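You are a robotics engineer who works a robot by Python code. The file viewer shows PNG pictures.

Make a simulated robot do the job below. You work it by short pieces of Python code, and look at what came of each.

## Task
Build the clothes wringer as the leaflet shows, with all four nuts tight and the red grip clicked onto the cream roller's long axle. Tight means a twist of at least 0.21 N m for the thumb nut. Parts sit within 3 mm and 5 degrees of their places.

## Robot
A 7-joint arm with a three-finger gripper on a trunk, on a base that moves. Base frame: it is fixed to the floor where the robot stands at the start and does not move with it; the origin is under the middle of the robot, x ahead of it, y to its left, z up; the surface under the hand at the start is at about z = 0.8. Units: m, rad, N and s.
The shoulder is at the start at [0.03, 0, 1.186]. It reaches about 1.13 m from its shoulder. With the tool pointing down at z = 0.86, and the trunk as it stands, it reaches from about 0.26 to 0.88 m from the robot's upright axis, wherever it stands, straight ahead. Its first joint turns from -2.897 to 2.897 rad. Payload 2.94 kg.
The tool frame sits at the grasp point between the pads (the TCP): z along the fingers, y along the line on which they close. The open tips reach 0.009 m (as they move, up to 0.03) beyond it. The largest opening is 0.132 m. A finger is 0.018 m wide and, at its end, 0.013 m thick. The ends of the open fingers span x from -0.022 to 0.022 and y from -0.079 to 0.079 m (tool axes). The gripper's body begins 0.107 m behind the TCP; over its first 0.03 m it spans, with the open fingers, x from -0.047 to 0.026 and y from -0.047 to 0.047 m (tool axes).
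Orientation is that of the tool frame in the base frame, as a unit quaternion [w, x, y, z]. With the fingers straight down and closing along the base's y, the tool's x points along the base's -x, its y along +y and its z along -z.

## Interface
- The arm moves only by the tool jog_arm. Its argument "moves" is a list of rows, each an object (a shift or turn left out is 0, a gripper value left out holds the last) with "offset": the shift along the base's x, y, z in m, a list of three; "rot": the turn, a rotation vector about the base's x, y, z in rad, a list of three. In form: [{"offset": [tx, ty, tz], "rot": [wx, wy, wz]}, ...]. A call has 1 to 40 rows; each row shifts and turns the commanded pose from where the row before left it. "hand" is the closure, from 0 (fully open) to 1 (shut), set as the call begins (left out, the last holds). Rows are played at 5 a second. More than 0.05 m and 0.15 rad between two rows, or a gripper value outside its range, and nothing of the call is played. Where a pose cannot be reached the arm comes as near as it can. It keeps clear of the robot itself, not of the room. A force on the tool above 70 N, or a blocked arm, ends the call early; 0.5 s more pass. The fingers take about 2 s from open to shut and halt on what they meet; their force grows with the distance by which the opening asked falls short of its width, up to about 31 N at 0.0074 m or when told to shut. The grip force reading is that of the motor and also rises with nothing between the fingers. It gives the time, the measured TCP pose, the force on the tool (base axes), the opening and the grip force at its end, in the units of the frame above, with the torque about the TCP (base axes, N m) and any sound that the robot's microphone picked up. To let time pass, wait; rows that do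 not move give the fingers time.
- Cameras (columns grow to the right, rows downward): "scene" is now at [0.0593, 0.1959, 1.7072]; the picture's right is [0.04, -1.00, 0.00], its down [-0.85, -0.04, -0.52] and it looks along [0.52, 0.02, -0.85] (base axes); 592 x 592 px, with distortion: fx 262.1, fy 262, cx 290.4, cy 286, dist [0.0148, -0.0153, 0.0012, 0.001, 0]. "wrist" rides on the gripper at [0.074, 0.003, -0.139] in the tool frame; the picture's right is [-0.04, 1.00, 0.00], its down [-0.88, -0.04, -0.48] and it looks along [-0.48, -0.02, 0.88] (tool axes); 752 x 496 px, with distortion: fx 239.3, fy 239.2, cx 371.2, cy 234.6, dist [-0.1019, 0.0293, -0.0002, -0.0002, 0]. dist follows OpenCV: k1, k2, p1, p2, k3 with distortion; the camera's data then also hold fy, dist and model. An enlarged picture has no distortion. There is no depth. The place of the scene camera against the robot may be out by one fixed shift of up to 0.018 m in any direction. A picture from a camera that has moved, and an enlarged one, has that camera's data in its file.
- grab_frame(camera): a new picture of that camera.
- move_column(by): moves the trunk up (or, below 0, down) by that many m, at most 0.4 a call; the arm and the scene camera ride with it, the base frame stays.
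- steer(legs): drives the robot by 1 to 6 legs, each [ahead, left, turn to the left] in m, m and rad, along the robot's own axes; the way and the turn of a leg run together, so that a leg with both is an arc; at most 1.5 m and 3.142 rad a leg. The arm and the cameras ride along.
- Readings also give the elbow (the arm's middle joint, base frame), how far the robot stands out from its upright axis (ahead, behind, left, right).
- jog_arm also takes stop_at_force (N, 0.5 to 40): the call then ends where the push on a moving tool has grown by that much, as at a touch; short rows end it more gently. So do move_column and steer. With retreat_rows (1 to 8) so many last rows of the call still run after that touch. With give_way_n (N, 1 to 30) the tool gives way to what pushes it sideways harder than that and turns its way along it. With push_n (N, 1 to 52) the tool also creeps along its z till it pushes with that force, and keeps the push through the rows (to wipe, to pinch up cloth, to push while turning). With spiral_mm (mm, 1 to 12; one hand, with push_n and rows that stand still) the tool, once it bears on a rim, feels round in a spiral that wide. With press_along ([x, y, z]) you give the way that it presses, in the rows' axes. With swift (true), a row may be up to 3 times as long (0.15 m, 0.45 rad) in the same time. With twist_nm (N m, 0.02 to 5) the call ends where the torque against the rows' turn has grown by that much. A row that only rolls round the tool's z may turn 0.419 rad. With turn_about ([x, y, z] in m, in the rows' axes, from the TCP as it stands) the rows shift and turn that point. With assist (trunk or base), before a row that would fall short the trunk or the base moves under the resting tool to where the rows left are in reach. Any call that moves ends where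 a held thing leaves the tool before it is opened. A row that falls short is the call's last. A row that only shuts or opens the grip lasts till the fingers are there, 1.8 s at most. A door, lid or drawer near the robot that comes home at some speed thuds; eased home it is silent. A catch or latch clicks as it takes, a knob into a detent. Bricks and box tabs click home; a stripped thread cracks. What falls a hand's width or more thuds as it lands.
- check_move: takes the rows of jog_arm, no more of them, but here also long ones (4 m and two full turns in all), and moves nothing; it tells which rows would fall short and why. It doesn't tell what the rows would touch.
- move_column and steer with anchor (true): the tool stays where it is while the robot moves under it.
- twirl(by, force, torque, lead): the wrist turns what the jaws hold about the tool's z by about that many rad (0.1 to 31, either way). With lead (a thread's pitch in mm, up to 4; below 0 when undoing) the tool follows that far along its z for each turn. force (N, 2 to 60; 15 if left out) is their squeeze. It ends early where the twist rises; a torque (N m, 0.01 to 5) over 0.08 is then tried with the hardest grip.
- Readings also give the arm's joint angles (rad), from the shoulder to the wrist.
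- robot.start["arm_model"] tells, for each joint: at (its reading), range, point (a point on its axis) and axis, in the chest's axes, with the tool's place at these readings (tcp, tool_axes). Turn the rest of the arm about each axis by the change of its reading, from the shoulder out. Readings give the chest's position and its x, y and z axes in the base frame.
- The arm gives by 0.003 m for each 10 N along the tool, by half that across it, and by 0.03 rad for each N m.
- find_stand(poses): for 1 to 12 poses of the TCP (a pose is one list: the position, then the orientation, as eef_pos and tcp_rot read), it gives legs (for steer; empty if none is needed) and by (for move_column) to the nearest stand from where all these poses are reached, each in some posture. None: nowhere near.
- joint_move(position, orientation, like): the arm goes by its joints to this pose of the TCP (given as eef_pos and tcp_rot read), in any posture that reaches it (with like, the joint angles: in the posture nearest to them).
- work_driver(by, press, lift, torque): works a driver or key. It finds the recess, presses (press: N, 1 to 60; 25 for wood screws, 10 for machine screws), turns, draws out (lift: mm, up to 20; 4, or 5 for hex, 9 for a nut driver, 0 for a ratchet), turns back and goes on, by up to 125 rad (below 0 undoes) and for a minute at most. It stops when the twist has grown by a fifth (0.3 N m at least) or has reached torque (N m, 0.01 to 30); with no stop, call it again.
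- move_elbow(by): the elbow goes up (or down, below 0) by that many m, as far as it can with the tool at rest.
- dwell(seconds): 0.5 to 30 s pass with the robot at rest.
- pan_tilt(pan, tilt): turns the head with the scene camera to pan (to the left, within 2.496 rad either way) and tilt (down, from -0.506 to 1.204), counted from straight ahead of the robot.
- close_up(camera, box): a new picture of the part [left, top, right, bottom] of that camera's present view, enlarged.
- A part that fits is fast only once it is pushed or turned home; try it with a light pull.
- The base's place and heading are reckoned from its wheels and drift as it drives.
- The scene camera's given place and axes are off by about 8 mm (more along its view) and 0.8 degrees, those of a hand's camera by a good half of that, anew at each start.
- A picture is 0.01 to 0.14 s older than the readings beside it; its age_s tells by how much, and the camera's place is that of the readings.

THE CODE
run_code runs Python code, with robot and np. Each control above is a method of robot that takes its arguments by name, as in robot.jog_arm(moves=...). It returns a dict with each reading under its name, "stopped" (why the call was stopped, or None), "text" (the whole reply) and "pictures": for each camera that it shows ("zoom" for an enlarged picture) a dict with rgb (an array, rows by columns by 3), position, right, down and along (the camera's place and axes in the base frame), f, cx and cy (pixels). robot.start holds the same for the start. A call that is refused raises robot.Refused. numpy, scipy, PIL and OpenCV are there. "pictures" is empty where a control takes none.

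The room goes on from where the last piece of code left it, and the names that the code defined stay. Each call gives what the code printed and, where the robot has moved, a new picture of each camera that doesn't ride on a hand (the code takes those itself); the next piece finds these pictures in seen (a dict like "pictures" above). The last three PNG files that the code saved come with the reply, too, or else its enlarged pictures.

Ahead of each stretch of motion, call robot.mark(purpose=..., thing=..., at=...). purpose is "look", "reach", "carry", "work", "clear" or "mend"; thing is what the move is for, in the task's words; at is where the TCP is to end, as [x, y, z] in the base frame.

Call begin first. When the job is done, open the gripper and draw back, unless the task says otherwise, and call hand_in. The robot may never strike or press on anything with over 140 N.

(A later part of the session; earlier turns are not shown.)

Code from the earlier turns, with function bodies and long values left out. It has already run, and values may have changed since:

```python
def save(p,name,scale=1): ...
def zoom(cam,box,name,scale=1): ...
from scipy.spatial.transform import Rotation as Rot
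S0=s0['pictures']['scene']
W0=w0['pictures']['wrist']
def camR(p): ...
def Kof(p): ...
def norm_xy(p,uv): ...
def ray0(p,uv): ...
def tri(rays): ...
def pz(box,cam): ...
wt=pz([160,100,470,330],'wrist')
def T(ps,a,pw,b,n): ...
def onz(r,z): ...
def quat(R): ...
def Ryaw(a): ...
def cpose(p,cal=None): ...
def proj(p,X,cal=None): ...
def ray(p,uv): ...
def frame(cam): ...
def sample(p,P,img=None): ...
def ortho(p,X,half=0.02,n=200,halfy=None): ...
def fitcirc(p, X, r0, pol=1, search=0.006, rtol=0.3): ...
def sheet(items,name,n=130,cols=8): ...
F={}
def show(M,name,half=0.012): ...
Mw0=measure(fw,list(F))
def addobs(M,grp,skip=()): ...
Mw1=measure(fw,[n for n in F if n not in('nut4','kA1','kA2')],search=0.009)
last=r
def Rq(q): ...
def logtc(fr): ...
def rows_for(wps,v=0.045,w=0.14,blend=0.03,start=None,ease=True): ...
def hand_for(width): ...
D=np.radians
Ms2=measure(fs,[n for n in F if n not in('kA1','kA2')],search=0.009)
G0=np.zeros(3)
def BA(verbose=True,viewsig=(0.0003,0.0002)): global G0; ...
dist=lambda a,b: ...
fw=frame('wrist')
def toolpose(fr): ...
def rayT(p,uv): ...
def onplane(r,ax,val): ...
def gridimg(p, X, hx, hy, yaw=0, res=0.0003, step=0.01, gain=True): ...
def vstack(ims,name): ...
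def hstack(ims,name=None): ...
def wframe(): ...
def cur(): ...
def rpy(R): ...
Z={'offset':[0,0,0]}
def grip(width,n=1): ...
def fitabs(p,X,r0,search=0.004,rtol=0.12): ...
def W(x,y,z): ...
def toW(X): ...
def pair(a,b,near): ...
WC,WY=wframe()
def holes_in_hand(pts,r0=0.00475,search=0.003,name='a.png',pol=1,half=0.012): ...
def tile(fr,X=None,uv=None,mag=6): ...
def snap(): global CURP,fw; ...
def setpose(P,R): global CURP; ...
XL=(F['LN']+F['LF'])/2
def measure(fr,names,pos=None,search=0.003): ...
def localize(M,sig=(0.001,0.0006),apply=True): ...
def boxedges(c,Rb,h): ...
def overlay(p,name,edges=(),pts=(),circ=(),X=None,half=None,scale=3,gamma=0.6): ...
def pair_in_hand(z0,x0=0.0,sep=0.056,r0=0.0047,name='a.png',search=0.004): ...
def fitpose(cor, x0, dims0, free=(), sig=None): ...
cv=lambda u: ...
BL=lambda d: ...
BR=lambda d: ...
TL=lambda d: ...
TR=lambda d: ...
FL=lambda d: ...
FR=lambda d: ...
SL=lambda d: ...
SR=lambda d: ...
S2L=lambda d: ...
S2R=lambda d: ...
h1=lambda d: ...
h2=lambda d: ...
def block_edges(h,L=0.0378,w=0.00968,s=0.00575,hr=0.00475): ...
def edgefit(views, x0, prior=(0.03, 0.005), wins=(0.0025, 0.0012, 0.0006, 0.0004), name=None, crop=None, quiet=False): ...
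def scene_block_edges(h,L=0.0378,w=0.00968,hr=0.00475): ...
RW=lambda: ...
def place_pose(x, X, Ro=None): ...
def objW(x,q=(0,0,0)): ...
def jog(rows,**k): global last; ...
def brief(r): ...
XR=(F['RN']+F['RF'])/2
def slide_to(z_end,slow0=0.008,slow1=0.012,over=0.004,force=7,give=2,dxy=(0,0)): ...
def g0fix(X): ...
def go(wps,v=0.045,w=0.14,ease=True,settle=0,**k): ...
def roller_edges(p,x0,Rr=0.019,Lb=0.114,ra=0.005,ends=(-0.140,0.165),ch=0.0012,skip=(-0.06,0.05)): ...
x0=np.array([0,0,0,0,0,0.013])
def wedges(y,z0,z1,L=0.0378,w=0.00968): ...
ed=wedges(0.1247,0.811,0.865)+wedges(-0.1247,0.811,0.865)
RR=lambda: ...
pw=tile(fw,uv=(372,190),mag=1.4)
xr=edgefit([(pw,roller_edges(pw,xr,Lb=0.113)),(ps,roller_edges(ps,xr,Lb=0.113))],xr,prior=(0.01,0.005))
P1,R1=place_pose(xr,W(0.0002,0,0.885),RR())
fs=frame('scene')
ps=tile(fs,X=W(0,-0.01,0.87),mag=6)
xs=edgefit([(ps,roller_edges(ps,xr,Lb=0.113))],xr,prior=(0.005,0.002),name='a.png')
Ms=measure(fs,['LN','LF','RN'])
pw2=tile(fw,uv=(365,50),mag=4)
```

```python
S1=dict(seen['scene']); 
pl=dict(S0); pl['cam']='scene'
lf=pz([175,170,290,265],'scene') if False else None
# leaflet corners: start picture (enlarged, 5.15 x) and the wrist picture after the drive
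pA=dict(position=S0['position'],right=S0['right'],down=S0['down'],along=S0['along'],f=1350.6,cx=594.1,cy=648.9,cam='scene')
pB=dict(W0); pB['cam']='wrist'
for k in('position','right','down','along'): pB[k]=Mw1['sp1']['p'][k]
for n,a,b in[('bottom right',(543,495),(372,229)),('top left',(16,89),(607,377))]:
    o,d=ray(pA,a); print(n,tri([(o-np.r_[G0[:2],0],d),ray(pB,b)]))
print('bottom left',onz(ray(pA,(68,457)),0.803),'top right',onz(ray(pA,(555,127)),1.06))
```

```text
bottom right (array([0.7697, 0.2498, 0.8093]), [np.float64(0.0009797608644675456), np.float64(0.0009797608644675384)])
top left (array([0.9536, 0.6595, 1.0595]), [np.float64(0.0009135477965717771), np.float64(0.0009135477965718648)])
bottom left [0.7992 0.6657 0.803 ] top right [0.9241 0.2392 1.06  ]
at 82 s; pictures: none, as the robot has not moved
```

```python
P,R=cur(); c,th=pair('bA1','bA2',0); print(c,np.degrees(th))
robot.mark(purpose='clear',thing='cream roller',at=[float(P[0]),float(P[1]),1.0])
jog([Z],hand=hand_for(0.052))
robot.mark(purpose='reach',thing='blue block',at=[float(c[0]),float(c[1]),float(c[2]+0.009)])
go([([P[0],P[1],0.99],None),([0.57,0.44,1.03],Ryaw(D(70))),([0.64,0.20,1.0],Ryaw(D(25))),([0.76,0.15,0.93],Ryaw(th)),([c[0]+0.001,c[1],0.89],None)],settle=1)
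M=measure(fw,['bA1','bA2','sp4','grip','sp1','yA1','yA2','nut4']); show(M,'a.png'); localize(M); print(cur()[0]); save(fw,'w.png')
```

```text
[0.8039 0.153  0.8396] -0.07527859435378866
t=83.0 P [0.5644 0.529  0.8743] W [0.0001 0.0006] rpy [ 0.15  0.01 84.83] F [-0.2, 0.8, 0.5] M [0.0, 0.03, -0.01] w 0.0528 g 0.1 stop:  ['mean force: [0.0, -0.26, -1.07]']
   err mm [-0.5 -0.2  0. ]
t=87.1 P [0.8044 0.1495 0.8886] W [ 0.2743 -0.355 ] rpy [-0.21  0.25 -0.07] F [0.4, -0.2, 0.2] M [0.01, 0.04, -0.01] w 0.0528 g 0.1 stop:  []
   err mm [-0.5 -3.4 -1.4]
pose correction mm [ 0.93 -0.37 -0.06] +- [0.12 0.09 0.21] rot mrad [ 0.18 -0.02 -0.26] res {'bA1': 2.3, 'bA2': 0.3, 'sp4': 0.5, 'grip': 1.0, 'nut4': 0.2}
[0.8053 0.1492 0.8886]
at 87 s; pictures: scene, a.png, w.png
```

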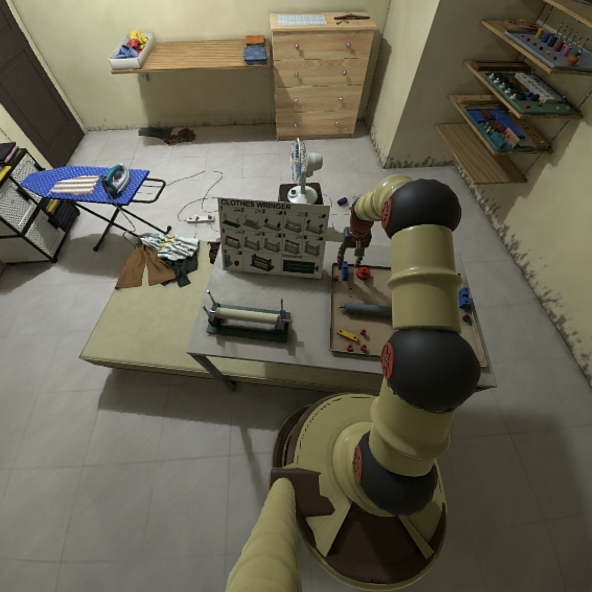

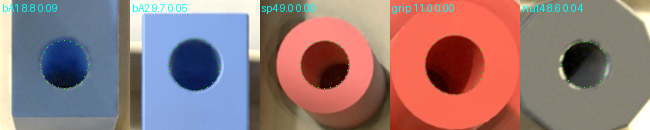

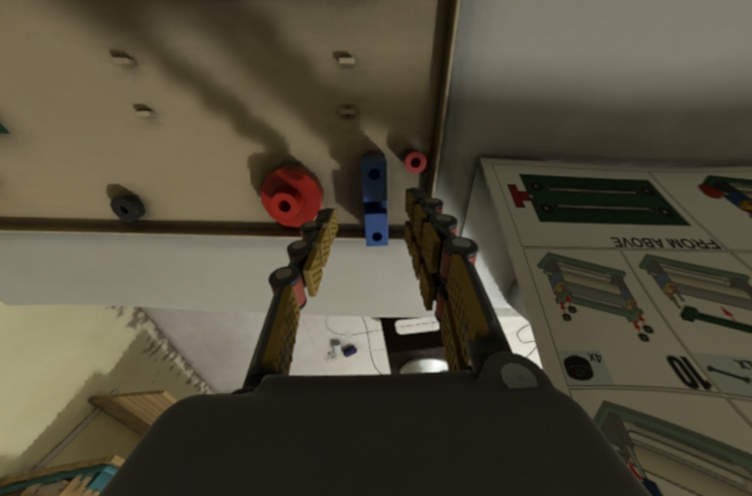

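```python
def close_at(target,width,thr=0.0008,n=3):
    P,R=cur(); d=np.array(target,float)-P
    d=d*0.8 if np.linalg.norm(d)>thr else d*0
    rows=([{'offset':[float(v) for v in d]}] if d.any() else [])+[Z]*n
    return jog(rows,hand=hand_for(width))
P,R=cur(); tg=c+[0.0015,0,0.009]
go([([tg[0],P[1]+0.8*(tg[1]-P[1]),0.878],Ryaw(th)),([tg[0],P[1]+0.8*(tg[1]-P[1]),tg[2]+0.0005],None)],v=0.013,hand=hand_for(0.034))
close_at(tg,0.010)
BE=block_edges(0.036)
pw=tile(fw,uv=(372,214),mag=4.0); xg=edgefit([(pw,BE)],np.array([0,0,0,0.0015,0,0.009]),name='a.png')
```

```text
t=88.6 P [0.8053 0.1548 0.8513] W [ 0.2747 -0.3497] rpy [ 0.24 -0.22 -0.18] F [0.1, 0.6, 0.0] M [0.0, -0.02, 0.0] w 0.0348 g 0.0 stop:  []
   err mm [-0.1  2.6  2.2]
t=89.5 P [0.806  0.1519 0.8487] W [ 0.2757 -0.3525] rpy [ 0.23 -0.19 -0.13] F [-0.7, -0.1, -0.6] M [0.02, -0.01, 0.01] w 0.0198 g 13.5 stop:  ['mean force: [-0.33, 0.05, -0.36]']
   err mm [ 0.7 -1.4 -0.4]
in hand: rot deg [0.11 0.74 0.01] t mm [ 3.14 -0.28  8.26] n [141] median res mm 0.061
at 90 s; pictures: scene, a.png
```

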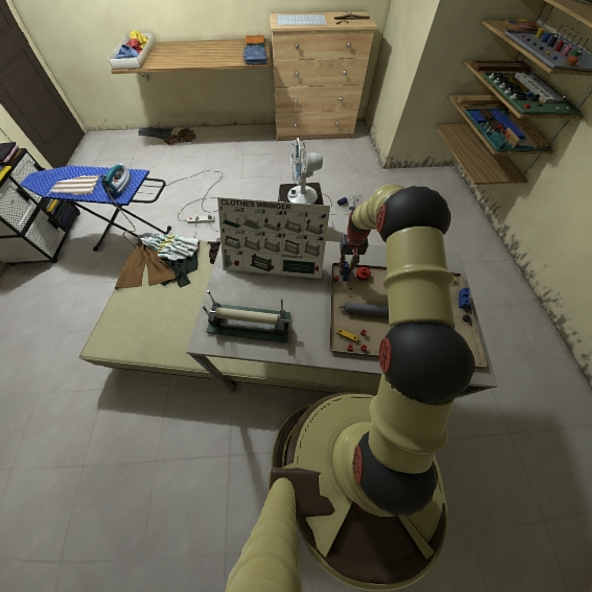

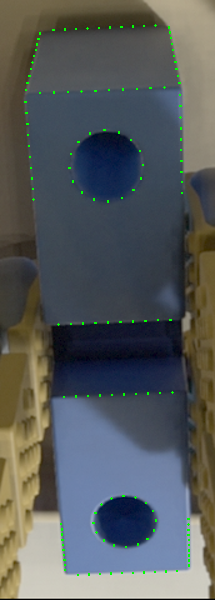

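```python
EST=dict(prior=cur()[0].copy(),alpha=1.0)
def cmdpos(): return EST['prior']+EST['alpha']*(cur()[0]-EST['prior'])
def jog(rows,**k):
    global last
    C=cmdpos(); last=robot.jog_arm(moves=rows,**k); brief(last)
    off=np.array([r.get('offset',[0,0,0]) for r in rows],float); L=np.linalg.norm(off,axis=1).sum()
    EST['prior']=C+off.sum(0)
    special=last['stopped'] is not None or any(q in k for q in('give_way_n','push_n','turn_about','assist'))
    EST['alpha']=1.0 if special else (0.3 if L>0.15 else 0.75)
    if not special: print('   err mm',np.round((cur()[0]-EST['prior'])*1e3,1))
    return last
def go(wps,v=0.045,w=0.14,ease=True,settle=0,**k): return jog(rows_for(wps,v,w,ease=ease,start=(cmdpos(),cur()[1]))+[Z]*settle,**k)
def close_at(target,width,thr=0.0008,n=3):
    d=np.array(target,float)-cmdpos()
    rows=([{'offset':[float(v) for v in d]}] if np.linalg.norm(d)>thr else [])+[Z]*n
    return jog(rows,hand=hand_for(width))
tgt,Rt=place_pose(xg,XL+[0,0,0.036+0.016]); P,R=cur()
robot.mark(purpose='carry',thing='blue block',at=[float(tgt[0]),float(tgt[1]),0.91])
go([(P+[0,0,0.045],None,0.025),([0.70,0.17,0.98],None),([0.62,0.33,1.05],Rt),(tgt+[0,-0.04,0.015],Rt),(tgt,Rt)])
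M=measure(fw,['RN','RF','yA1','yA2','sp1','sp2','sp3']); localize(M)
pw=tile(fw,uv=(372,214),mag=4.0); xh=edgefit([(pw,BE)],xg,wins=(0.004,0.002,0.001,0.0005),name='c.png')
print(objW(xh,(0.028,0,0.036)),objW(xh,(-0.028,0,0.036)),toW(F['LN']),toW(F['LF']))
```

```text
t=93.6 P [0.5769 0.6545 1.0285] W [0.0008 0.1267] rpy [ 0.04 -0.58 -5.17] F [-0.7, 0.4, -0.4] M [0.02, -0.01, -0.02] w 0.0198 g 27.8 stop:  []
   err mm [-2.   1.9  1.2]
pose correction mm [ 0.31 -0.1  -0.17] +- [0.2  0.37 0.33] rot mrad [ 0.84 -0.97  0.47] res {'RN': 0.3, 'RF': 0.1, 'yA1': 0.3, 'yA2': 0.3, 'sp1': 0.2, 'sp2': 1.0}
in hand: rot deg [ 0.24  0.75 -0.02] t mm [ 3.14 -0.25  8.17] n [141] median res mm 0.061
[-0.03    0.1262  0.9842] [0.026  0.1264 0.9841] [-0.0279  0.1248  0.967 ] [0.0279 0.1247 0.9671]
at 94 s; pictures: scene, c.png
```

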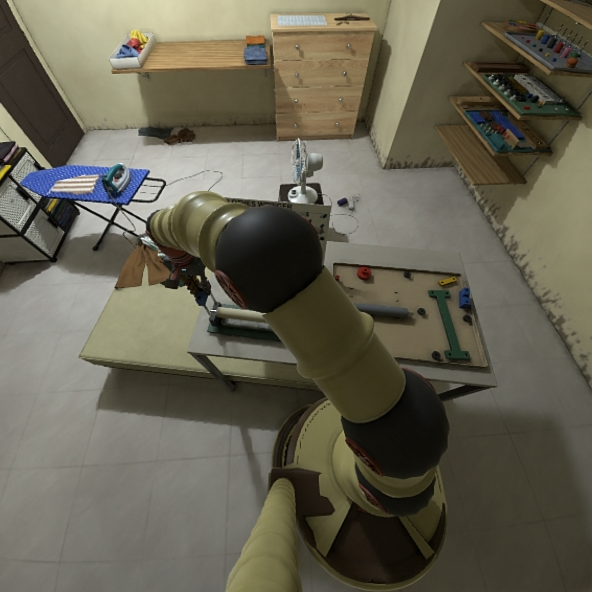

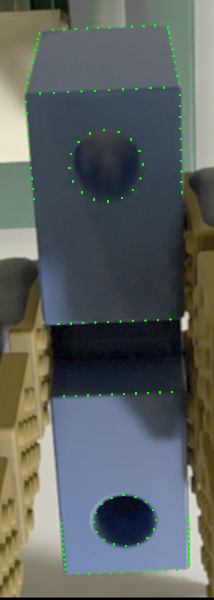

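```python
def align_err(x,h,rods):
    a,b=objW(x,(0.028,0,h)),objW(x,(-0.028,0,h)); ea,eb=a-toW(F[rods[0]]),b-toW(F[rods[1]])
    print('near',np.round(ea*1e3,1),'far',np.round(eb*1e3,1)); return ea,eb
def Wv(v): return np.array([v[0]*np.cos(WY)-v[1]*np.sin(WY),v[0]*np.sin(WY)+v[1]*np.cos(WY)])
go([place_pose(xh,XL+[0,0,0.036+0.004])],v=0.01)
M=measure(fw,['RN','RF','yA1','yA2','sp1','sp2']); localize(M)
ea,eb=align_err(xh,0.036,('LN','LF')); e=(ea+eb)/2
if np.linalg.norm((ea-eb)[:2])<0.0009 and np.linalg.norm(e[:2])<0.0015:
    if np.linalg.norm(e[:2])>0.0005: jog([{'offset':[float(v) for v in np.r_[-Wv(e),-0.001]]}])
    slide_to(0.866+0.036+xh[5]); print(objW(xh,(0,0,0.036)))
save(tile(fw,uv=(372,250),mag=2.5),'w.png')
```

```text
t=94.7 P [0.579  0.6534 1.0141] W [0.003  0.1258] rpy [-0.04 -0.54 -5.22] F [0.3, -0.2, -0.2] M [0.01, -0.01, 0.0] w 0.0198 g 27.8 stop:  []
   err mm [ 0.   0.8 -1.1]
pose correction mm [-0.43 -0.23 -0.06] +- [0.21 0.4  0.33] rot mrad [ 1.4  -0.74  0.96] res {'RN': 0.6, 'RF': 0.3, 'yA1': 0.4, 'yA2': 0.3, 'sp1': 0.1}
near [-0.6  0.2  3. ] far [-0.5  0.5  2.7]
t=95.9 P [0.5778 0.6533 1.0135] W [0.0019 0.1255] rpy [-0.07 -0.51 -5.23] F [0.2, -0.7, 0.2] M [0.02, 0.02, 0.02] w 0.0198 g 28.1 stop:  []
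   err mm [-1.3  0.7  0.1]
t=101.3 P [0.5779 0.6531 0.9125] W [0.002  0.1254] rpy [ 0.03 -0.29 -5.07] F [-1.5, 0.7, -0.4] M [0.02, -0.03, 0.01] w 0.0198 g 27.4 stop: stopped in row 12: the force on the tool changed by as much as was asked; the commanded pose now lies on the r []
[-0.0014  0.125   0.8683]
at 101 s; pictures: scene, w.png
```

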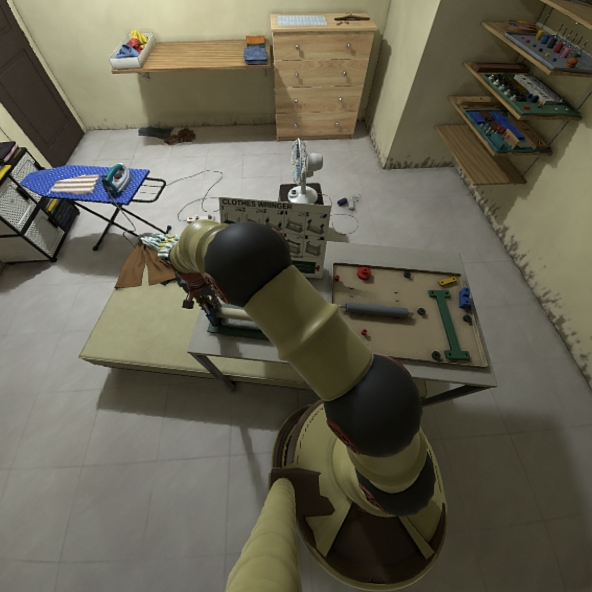

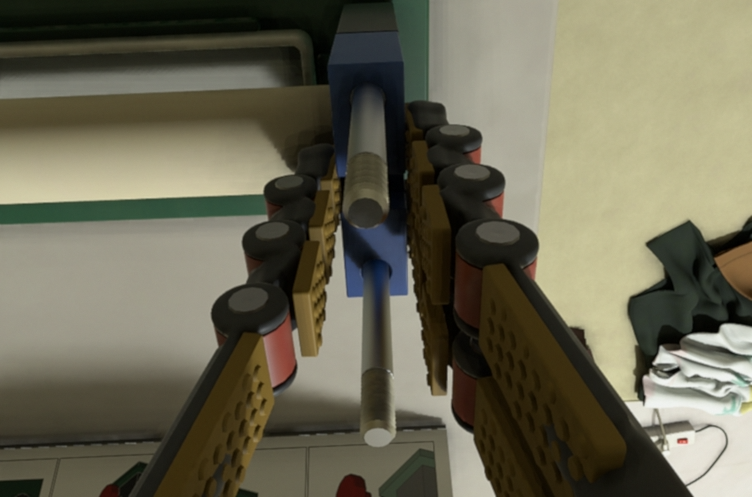

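```python
fs=frame('scene'); pr=tile(fs,X=[0.66,-0.25,0.81],mag=5)
gridimg(pr,[0.66,-0.24,0.818],0.2,0.13,0,res=0.0004).save('a.png')
```

```text
at 101 s; pictures: a.png
```

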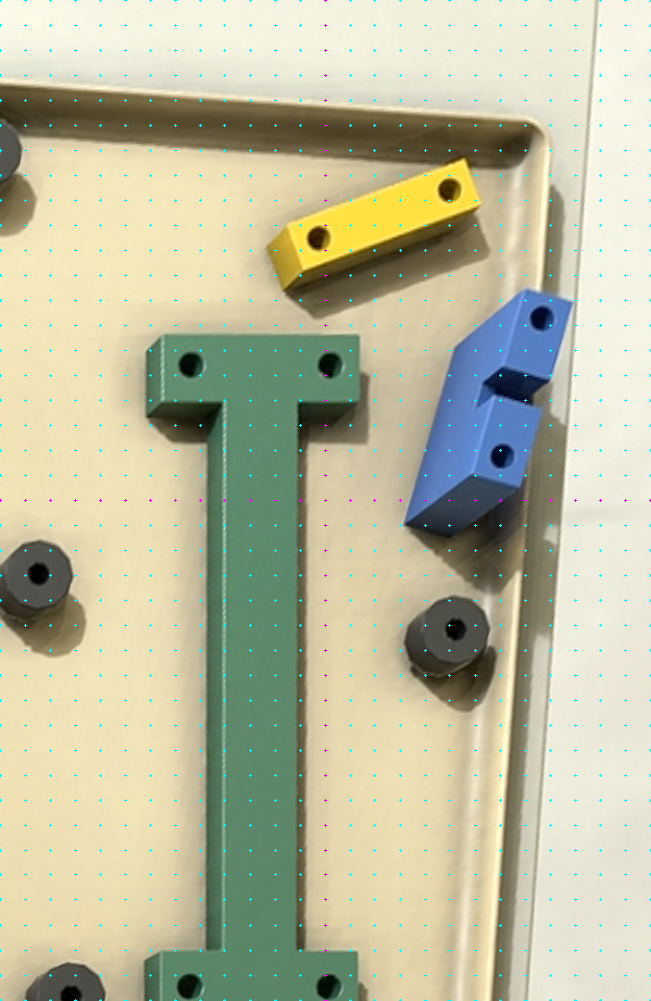

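```python
ims=[]
for z in(0.812,0.817,0.822):
    ims.append(hstack([gridimg(pr,[0.56,-0.31,z],0.02,0.03,0,res=0.00015,step=0.005),gridimg(wt,g0fix([0.56,-0.31,z]),0.02,0.03,0,res=0.00015,step=0.005)]))
vstack(ims,'a.png')
```

```text
at 101 s; pictures: a.png
```

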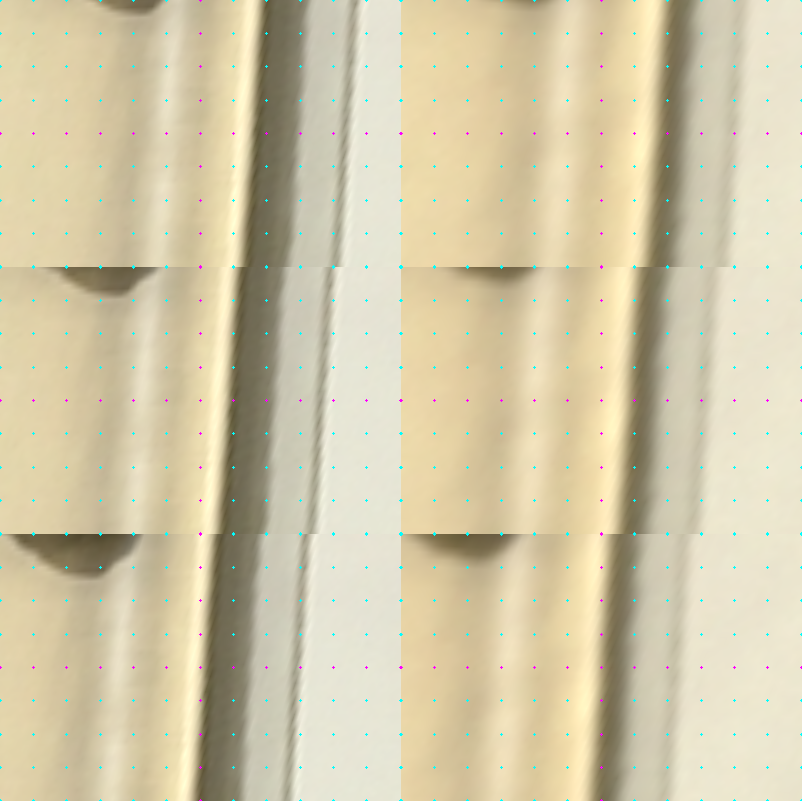

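```python
pl=Ms2['yA1']['p']
ims=[]
for z in(0.812,0.817,0.822):
    ims.append(hstack([gridimg(pl,[0.60,0.228,z],0.012,0.03,0,res=0.00015,step=0.005),gridimg(Mw0['yA1']['p'],g0fix([0.60,0.228,z]),0.012,0.03,0,res=0.00015,step=0.005)]))
vstack(ims,'a.png')
```

```text
at 101 s; pictures: a.png
```

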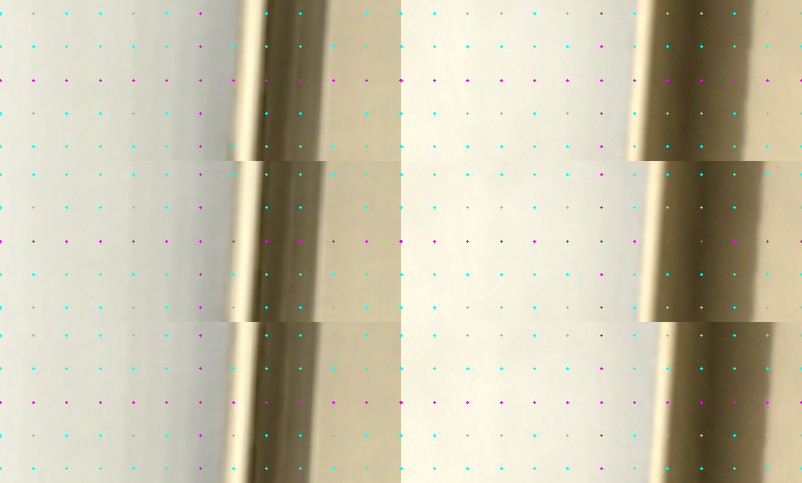

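```python
P,R=cur(); c,th=pair('bB1','bB2',0); print(c,np.degrees(th))
robot.mark(purpose='clear',thing='blue block',at=[float(P[0]),float(P[1]),1.02])
jog([Z],hand=hand_for(0.036))
robot.mark(purpose='reach',thing='second blue block',at=[float(c[0]),float(c[1]),float(c[2]+0.011)])
go([([P[0],P[1],1.025],RW()),([0.60,0.36,1.035],None),([0.67,-0.15,0.96],Ryaw(th)),([c[0],c[1],0.89],None)])
M=measure(fw,['bB1','bB2','bar3','bar4','yB1','yB2','nut3','nut2','nut4']); show(M,'a.png'); localize(M); print(cur()[0])
fs=frame('scene'); ps=tile(fs,X=W(0,0,0.87)); ed=wedges(0.1247,0.811,0.865)+wedges(0.1247,0.865,0.9015)
overlay(ps,'b.png',ed,X=W(0,0.12,0.88),half=100,scale=4)
```

```text
[ 0.6926 -0.3026  0.8393] -16.215827599854247
t=102.2 P [0.578  0.6531 0.9125] W [0.0021 0.1254] rpy [-0.01 -0.21 -5.07] F [-0.1, 0.0, 0.9] M [0.0, -0.03, -0.02] w 0.0362 g 0.1 stop:  ['mean force: [-0.09, 0.32, 0.36]']
   err mm [ 0.1 -0.   0. ]
t=108.6 P [ 0.6927 -0.3053  0.8896] W [ 0.2054 -0.8182] rpy [  0.04  -0.11 -16.31] F [0.3, -0.2, 0.0] M [0.01, 0.02, 0.01] w 0.0362 g 0.1 stop:  []
   err mm [ 0.1 -2.6 -0.4]
pose correction mm [ 0.16 -0.14 -0.22] +- [0.1  0.1  0.18] rot mrad [0.54 0.01 0.03] res {'bB1': 1.0, 'bB2': 0.8, 'bar3': 1.3, 'bar4': 0.8, 'yB1': 3.3, 'yB2': 10.0, 'nut3': 3.3, 'nut2': 0.1, 'nut4': 0.9}
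[ 0.6929 -0.3054  0.8894]
at 109 s; pictures: scene, a.png, b.png
```

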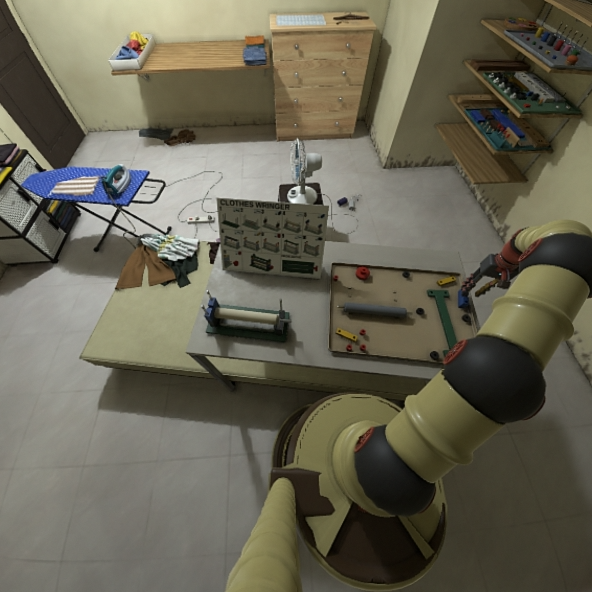

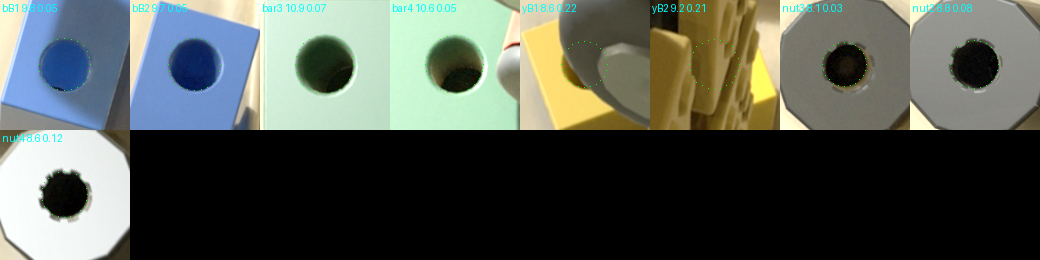

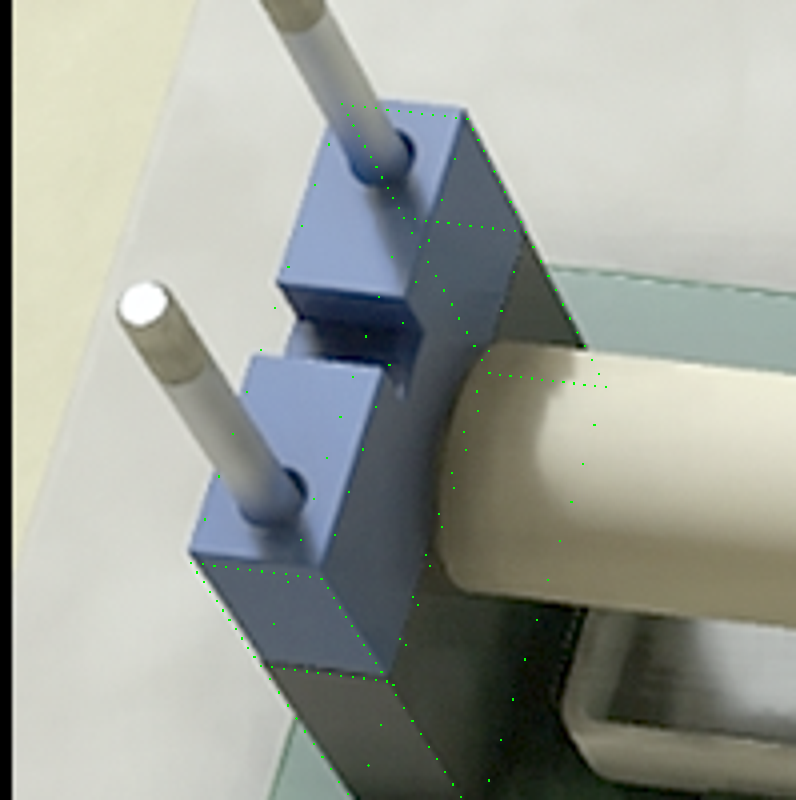

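```python
BE=block_edges(0.038); tg=c+[0,0,0.011]
go([(tg+[0,0,0.002],Ryaw(th))],v=0.018)
close_at(tg,0.010)
pw=tile(fw,uv=(372,214),mag=4.0); xg=edgefit([(pw,BE)],np.array([0,0,0,0.0,0,0.011]),name='a.png')
tgt,Rt=place_pose(xg,XR+[0,0,0.038+0.016]); P,R=cur()
robot.mark(purpose='carry',thing='second blue block',at=[float(tgt[0]),float(tgt[1]),0.914])
go([(P+[0,0,0.045],None,0.025),([0.62,0.10,1.02],Rt),(tgt+[0.005,-0.06,0.015],Rt),(tgt,Rt)])
M=measure(fw,['LN','LF','yA1','yA2','sp1','sp2','sp3','sp4']); localize(M)
pw=tile(fw,uv=(372,214),mag=4.0); xh=edgefit([(pw,BE)],xg,wins=(0.004,0.002,0.001,0.0005),name='c.png')
align_err(xh,0.038,('RN','RF'))
```

```text
t=109.8 P [ 0.6932 -0.303   0.8517] W [ 0.2056 -0.8159] rpy [  0.04  -0.11 -16.35] F [-0.2, 0.0, 0.2] M [-0.03, 0.0, 0.0] w 0.0362 g 0.0 stop:  []
   err mm [ 0.6 -0.4 -0.6]
t=110.6 P [ 0.6924 -0.3012  0.8501] W [ 0.2047 -0.8142] rpy [ -0.01  -0.01 -16.31] F [-0.7, 0.8, 0.5] M [-0.01, 0.0, -0.05] w 0.0197 g 20.8 stop:  ['mean force: [-0.13, 0.32, -0.38]']
   err mm [-0.2  1.4 -0.3]
in hand: rot deg [-0.47  0.29 -0.33] t mm [ 0.29 -0.5  10.9 ] n [142] median res mm 0.059
t=115.8 P [0.5543 0.4037 1.0338] W [ 0.0016 -0.1251] rpy [-0.28 -0.39 -5.76] F [-0.7, 0.2, -0.4] M [0.0, -0.01, -0.02] w 0.0197 g 27.4 stop:  []
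   err mm [ 1.3 -1.1  2.1]
pose correction mm [ 0.49  0.08 -0.44] +- [0.12 0.25 0.07] rot mrad [-0.01  0.19  0.08] res {'LN': 0.2, 'LF': 0.3, 'yA1': 0.4, 'yA2': 0.3, 'sp1': 0.3, 'sp2': 0.8, 'sp3': 0.6, 'sp4': 0.3}
in hand: rot deg [-2.54  0.27 -0.28] t mm [ 0.6  -0.31 10.13] n [138] median res mm 0.057
near [ 1.6  0.9 18.4] far [ 1.7  0.8 18.6]
at 116 s; pictures: scene, a.png, c.png
```

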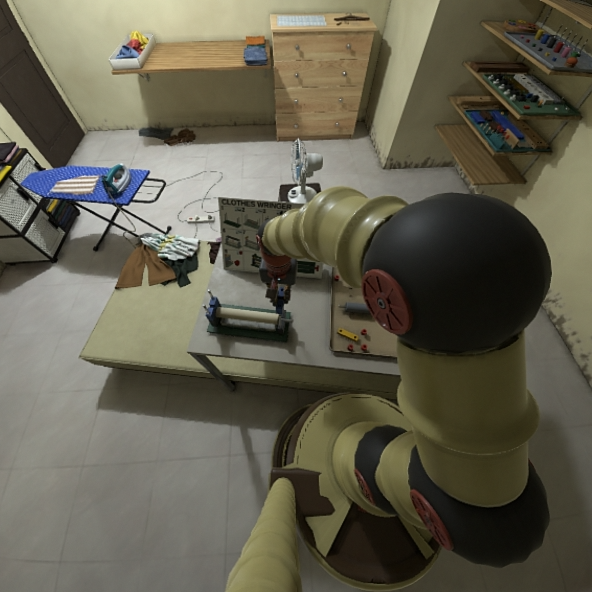

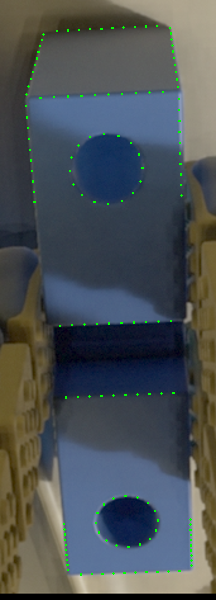

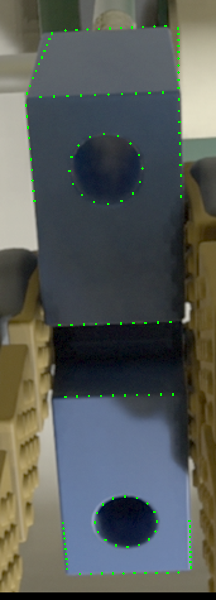

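```python
go([place_pose(xh,XR+[0,0,0.038+0.004])],v=0.01)
M=measure(fw,['LN','LF','yA1','yA2','sp1','sp2','sp3','sp4']); localize(M)
pw=tile(fw,uv=(372,214),mag=4.0); xh=edgefit([(pw,BE)],xh,name='c.png')
ea,eb=align_err(xh,0.038,('RN','RF')); e=(ea+eb)/2; lean=(objW(xh)-objW(xh,(0,0,0.038)))[:2]; print('lean mm',lean*1e3)
if np.linalg.norm((ea-eb)[:2])<0.0009 and np.linalg.norm(e[:2])<0.0015 and np.linalg.norm(lean)<0.0006:
    if np.linalg.norm(e[:2])>0.0005: jog([{'offset':[float(v) for v in np.r_[-Wv(e),-0.001]]}])
    slide_to(0.8660+0.038+xh[5]); print(objW(xh,(0,0,0.038)))
save(tile(fw,uv=(372,250),mag=2.5),'w.png')
```

```text
t=116.8 P [0.5537 0.4058 1.0193] W [ 0.0009 -0.1231] rpy [-2.47 -0.39 -5.51] F [0.7, -0.8, -0.9] M [0.02, 0.01, 0.01] w 0.0197 g 27.3 stop:  []
   err mm [0.4 0.8 0.4]
pose correction mm [ 0.81 -0.41 -0.13] +- [0.11 0.25 0.07] rot mrad [ 0.59 -0.59  0.37] res {'LN': 0.3, 'LF': 0.4, 'yA1': 1.1, 'yA2': 0.2, 'sp1': 0.8, 'sp2': 0.4, 'sp3': 0.3, 'sp4': 0.1}
in hand: rot deg [-0.29  0.33 -0.17] t mm [ 0.63 -0.26 10.07] n [142] median res mm 0.056
near [ 1.2 -0.8  4.2] far [ 1.3 -0.8  4.4]
lean mm [-0.0547  1.42  ]
at 117 s; pictures: scene, c.png, w.png
```

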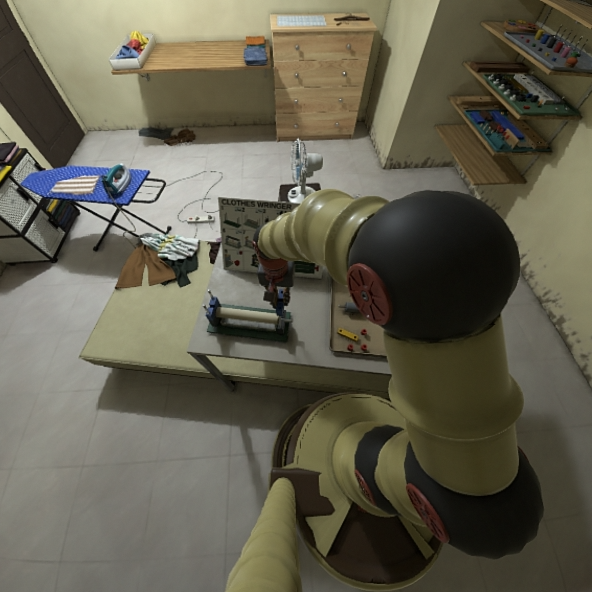

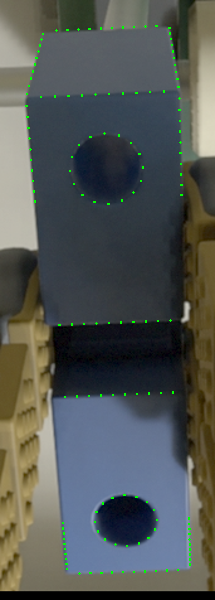

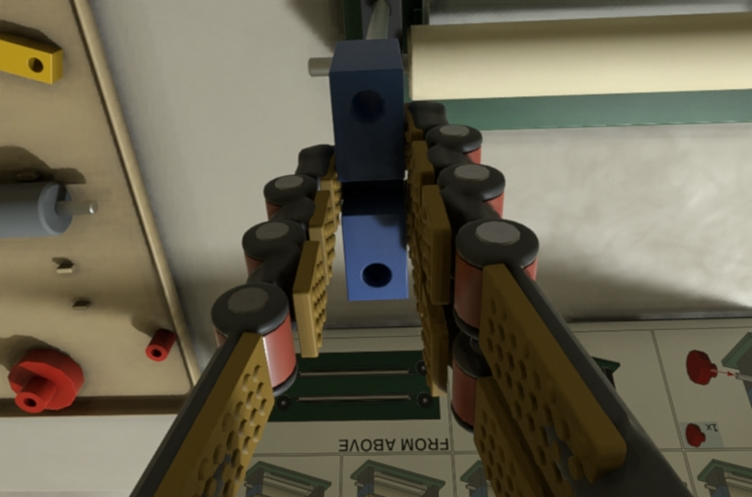

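```python
go([place_pose(xh,XR+[0,0,0.038+0.003])],v=0.01)
M=measure(fw,['LN','LF','yA1','yA2','sp1','sp2','sp3','sp4']); localize(M)
ea,eb=align_err(xh,0.038,('RN','RF')); e=(ea+eb)/2; lean=(objW(xh)-objW(xh,(0,0,0.038)))[:2]; print('lean mm',lean*1e3)
if np.linalg.norm((ea-eb)[:2])<0.0009 and np.linalg.norm(e[:2])<0.0015 and np.linalg.norm(lean)<0.0006:
    if np.linalg.norm(e[:2])>0.0006: jog([{'offset':[float(v) for v in np.r_[-Wv(e),-0.001]]}])
    slide_to(0.8660+0.038+xh[5]); print(objW(xh,(0,0,0.038)))
save(tile(fw,uv=(372,250),mag=2.5),'w.png')
```

```text
t=117.5 P [0.5529 0.4039 1.0187] W [ 0.0003 -0.1251] rpy [-0.82  0.06 -5.53] F [-0.4, -1.2, -0.2] M [0.02, 0.01, -0.01] w 0.0197 g 28.3 stop:  []
   err mm [-0.4 -0.6  0.8]
pose correction mm [ 0.92 -0.13 -0.88] +- [0.11 0.24 0.07] rot mrad [ 0.11 -0.7   0.53] res {'LN': 0.3, 'LF': 0.1, 'yA1': 0.5, 'yA2': 0.0, 'sp1': 0.5, 'sp2': 0.2, 'sp3': 0.1, 'sp4': 0.3}
near [ 0.3 -1.2  3.1] far [ 0.4 -1.1  2.8]
lean mm [0.2379 0.3458]
t=118.5 P [0.5525 0.4049 1.0181] W [-0.0003 -0.1241] rpy [-0.55  0.2  -5.52] F [-0.2, 0.7, -1.3] M [-0.03, -0.01, -0.01] w 0.0197 g 27.9 stop:  []
   err mm [-1.  -0.3  1.3]
t=124.0 P [0.5524 0.4052 0.9144] W [-0.0004 -0.1239] rpy [-0.52  0.13 -5.54] F [0.3, 0.7, -0.5] M [-0.01, -0.07, -0.01] w 0.0197 g 28.0 stop: stopped in row 12: the force on the tool changed by as much as was asked; the commanded pose now lies on the r []
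[-0.0014 -0.1244  0.8664]
at 124 s; pictures: scene, w.png
```

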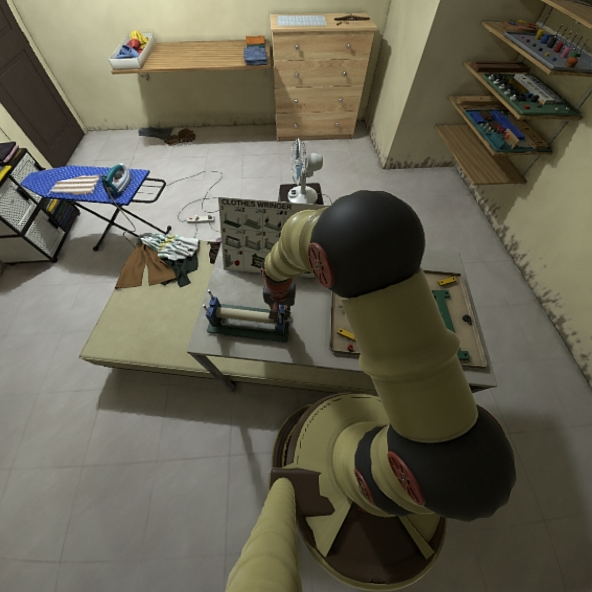

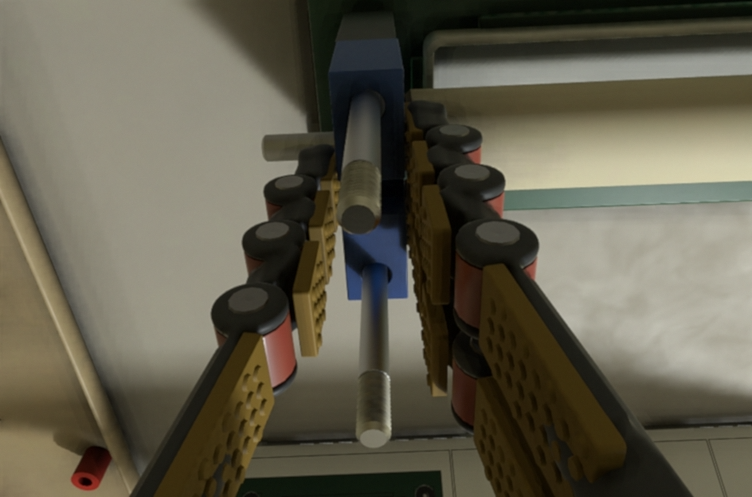

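```python
P,R=cur()
robot.mark(purpose='clear',thing='second blue block',at=[float(P[0]),float(P[1]),1.02])
jog([Z],hand=hand_for(0.058))
robot.mark(purpose='reach',thing='grey roller',at=[0.626,0.049,0.838])
go([([P[0],P[1],1.025],RW()),([0.59,0.24,1.0],Ryaw(D(40))),([0.626,0.049,0.895],Ryaw(D(86)))])
M=measure(fw,['sp1','sp2','sp3','yA1','yA2','sp4','grip','nut4']); show(M,'a.png'); localize(M)
pw=tile(fw,uv=(372,190),mag=1.4); fs=frame('scene'); ps=tile(fs,X=[0.626,0.049,0.82],mag=6)
GE=dict(Lb=0.113,ends=(-0.14,0.14))
P,R=cur(); x0=np.r_[0,0,0,R.T@(np.array([0.626,0.049,0.8203])-P)]
xr=edgefit([(pw,roller_edges(pw,x0,skip=(0,0),**GE)),(ps,roller_edges(ps,x0,skip=(-0.03,0.09),**GE))],x0,name='b.png',prior=(0.01,0.003))
cg=P+R@xr[3:]; ax=R@Rot.from_rotvec(xr[:3]).apply([-1,0,0]); print(cg,np.degrees(np.arctan2(ax[1],ax[0])))
```

```text
t=125.1 P [0.5524 0.4055 0.9137] W [-0.0004 -0.1236] rpy [-0.57  0.19 -5.46] F [-0.2, -0.4, 0.1] M [-0.02, 0.0, 0.0] w 0.0576 g 0.0 stop:  ['mean force: [-0.26, 0.24, 0.47]']
   err mm [ 0.   0.3 -0.8]
t=129.2 P [0.6266 0.0502 0.8959] W [ 0.1065 -0.4704] rpy [ 0.39 -0.08 85.83] F [-0.3, -0.5, 0.4] M [-0.02, -0.02, 0.04] w 0.0576 g 0.0 stop:  []
   err mm [0.6 1.2 0.9]
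pose correction mm [-0.37  0.29 -0.04] +- [0.21 0.27 0.11] rot mrad [-4.8  1.5 -0.5] res {'sp1': 6.6, 'sp2': 0.9, 'sp3': 0.9, 'yA1': 28.7, 'yA2': 23.5, 'sp4': 12.2, 'grip': 5.3, 'nut4': 0.3}
in hand: rot deg [0.01 0.21 0.03] t mm [ 0.49 -0.82 75.96] n [54, 53] median res mm 0.090
[0.6264 0.0498 0.8199] 85.771907829272
at 129 s; pictures: scene, a.png, b.png
```

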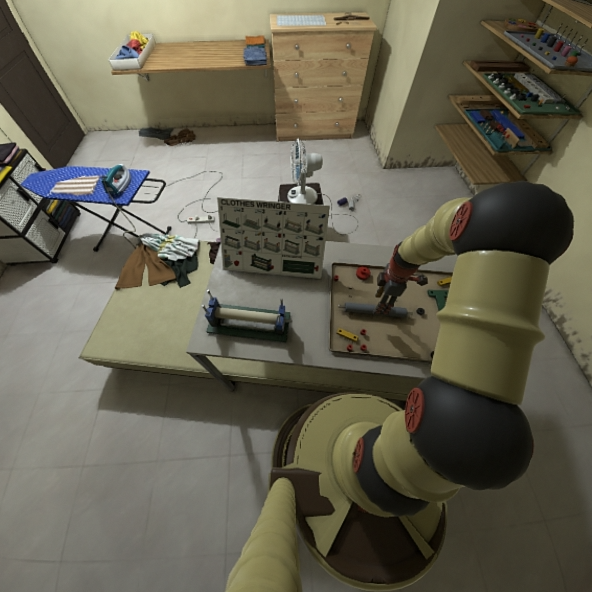

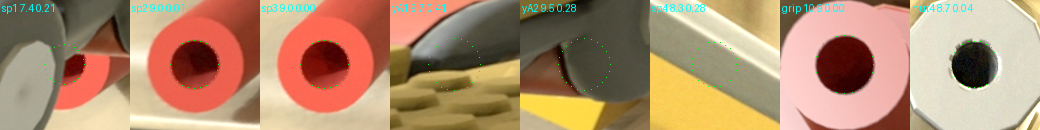

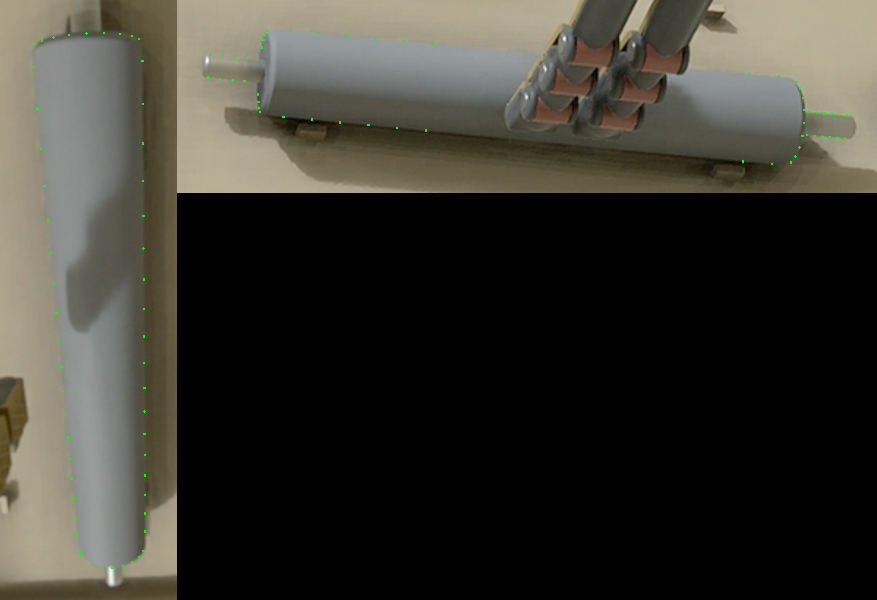

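```python
_loc=localize
def localize(M,sig=(0.0012,0.0006),apply=True):
    M={n:c for n,c in M.items() if c['res']<0.125 and np.linalg.norm((c['X']-F[n])[:2])<0.003}
    if len(M)>=2: _loc(M,sig,apply)
    else: print('no fix')
snap(); M=measure(fw,['sp2','sp3','grip','nut4']); localize(M)
tg=np.array([0.6264,0.0494,0.838])
go([(tg+[0,0,0.002],Ryaw(D(85.8)))],v=0.022)
close_at(tg,0.028)
P,R=cur(); x0=np.r_[0,0,0,0,0,P[2]-0.82]
robot.mark(purpose='carry',thing='grey roller',at=[float(WC[0]),float(WC[1]),0.915])
go([(P+[0,0,0.06],None,0.03),([0.59,0.17,1.02],None),(W(0,-0.03,1.04),RR()),(W(0,-0.001,1.01),None),(W(0,-0.001,0.957),None,0.03)])
pw=tile(fw,uv=(372,190),mag=1.4); fs=frame('scene'); ps=tile(fs,X=W(0,-0.01,0.93),mag=6)
xr=edgefit([(pw,roller_edges(pw,x0,**GE)),(ps,roller_edges(ps,x0,**GE))],x0,name='b.png',prior=(0.01,0.003))
print(objW(xr,(0.113,0,0)),objW(xr),objW(xr,(-0.113,0,0)))
```

```text
pose correction mm [-0.11 -0.32  0.1 ] +- [0.18 0.13 0.09] rot mrad [ 0.17  0.21 -0.33] res {'sp2': 0.3, 'sp3': 0.4, 'grip': 0.3, 'nut4': 0.1}
t=130.5 P [0.6269 0.0483 0.8402] W [ 0.1069 -0.4722] rpy [-0.04 -0.22 85.77] F [0.4, 0.5, -0.2] M [-0.04, 0.02, 0.03] w 0.0576 g 0.1 stop:  []
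   err mm [ 0.5 -1.1  0.2]
t=131.3 P [0.6261 0.0494 0.8384] W [ 0.1061 -0.4713] rpy [ 0.09 -0.25 85.75] F [-0.6, 0.5, -0.1] M [-0.08, 0.03, 0.01] w 0.0373 g 9.8 stop:  ['mean force: [-0.28, 0.21, -0.44]']
   err mm [-0.3 -0.   0.4]
t=135.9 P [0.5644 0.5281 0.9558] W [ 0.0002 -0.0004] rpy [-0.05  0.12 85.08] F [-0.6, 0.3, -3.9] M [-0.03, -0.01, -0.03] w 0.0373 g 28.9 stop:  []
   err mm [ 0.2  0.6 -1.2]
in hand: rot deg [ 0.02  0.15 -0.15] t mm [-0.77 -0.62 19.45] n [35, 54] median res mm 0.118
[ 0.0019 -0.1127  0.9369] [0.0008 0.0003 0.9364] [-0.0003  0.1133  0.9358]
at 136 s; pictures: scene, b.png
```

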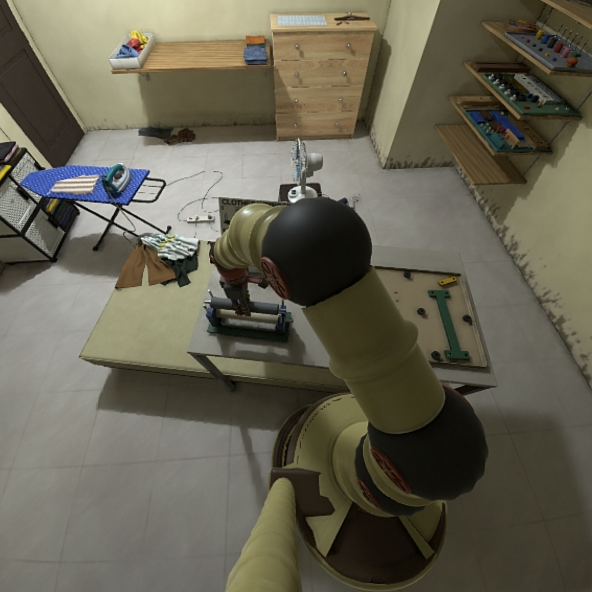

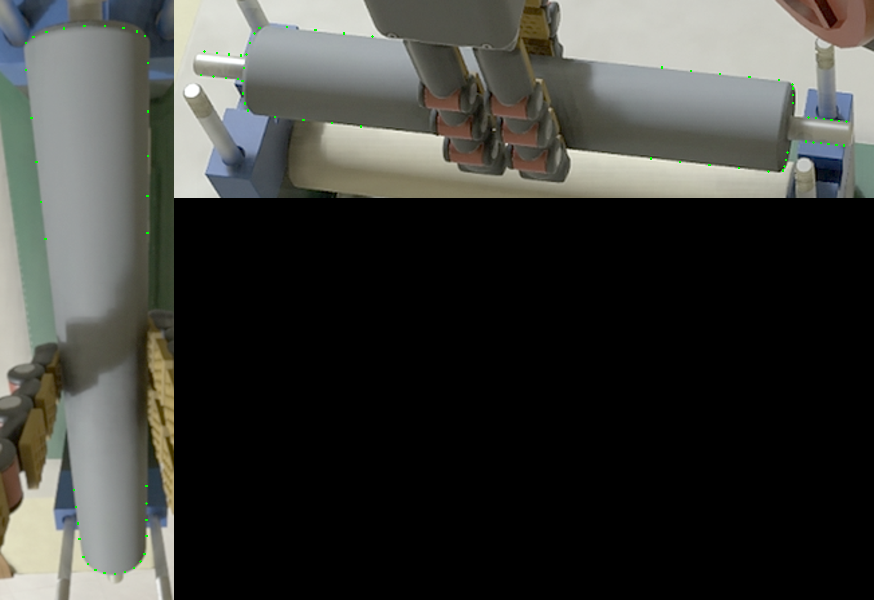

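```python
go([place_pose(xr,W(0,0,0.926),RR())],v=0.01)
pw=tile(fw,uv=(372,190),mag=1.4); fs=frame('scene'); ps=tile(fs,X=W(0,-0.01,0.93),mag=6)
xr=edgefit([(pw,roller_edges(pw,xr,**GE)),(ps,roller_edges(ps,xr,**GE))],xr,prior=(0.005,0.002))
print(objW(xr,(0.113,0,0)),objW(xr),objW(xr,(-0.113,0,0)))
ed=wedges(0.1247,0.8655,0.9035)+wedges(-0.1247,0.8655,0.9035)
overlay(tile(fw,uv=(365,50),mag=4),'c.png',ed,scale=1.2); overlay(tile(fw,uv=(375,320),mag=5),'d.png',ed,circ=[(F['LN'],0.003),(F['LF'],0.003)],scale=1.2)
```

```text
t=137.0 P [0.5641 0.528  0.9445] W [-0.0001 -0.0005] rpy [-0.03  0.18 84.55] F [-0.1, 0.3, -4.1] M [0.02, -0.01, 0.01] w 0.0373 g 28.2 stop:  []
   err mm [ 0.5  0.3 -0.9]
in hand: rot deg [ 0.01  0.28 -0.12] t mm [-0.81 -0.37 19.37] n [35, 55] median res mm 0.126
[ 0.0003 -0.1128  0.9261] [0.0003 0.0002 0.9252] [0.0003 0.1132 0.9243]
at 137 s; pictures: scene, c.png, d.png
```

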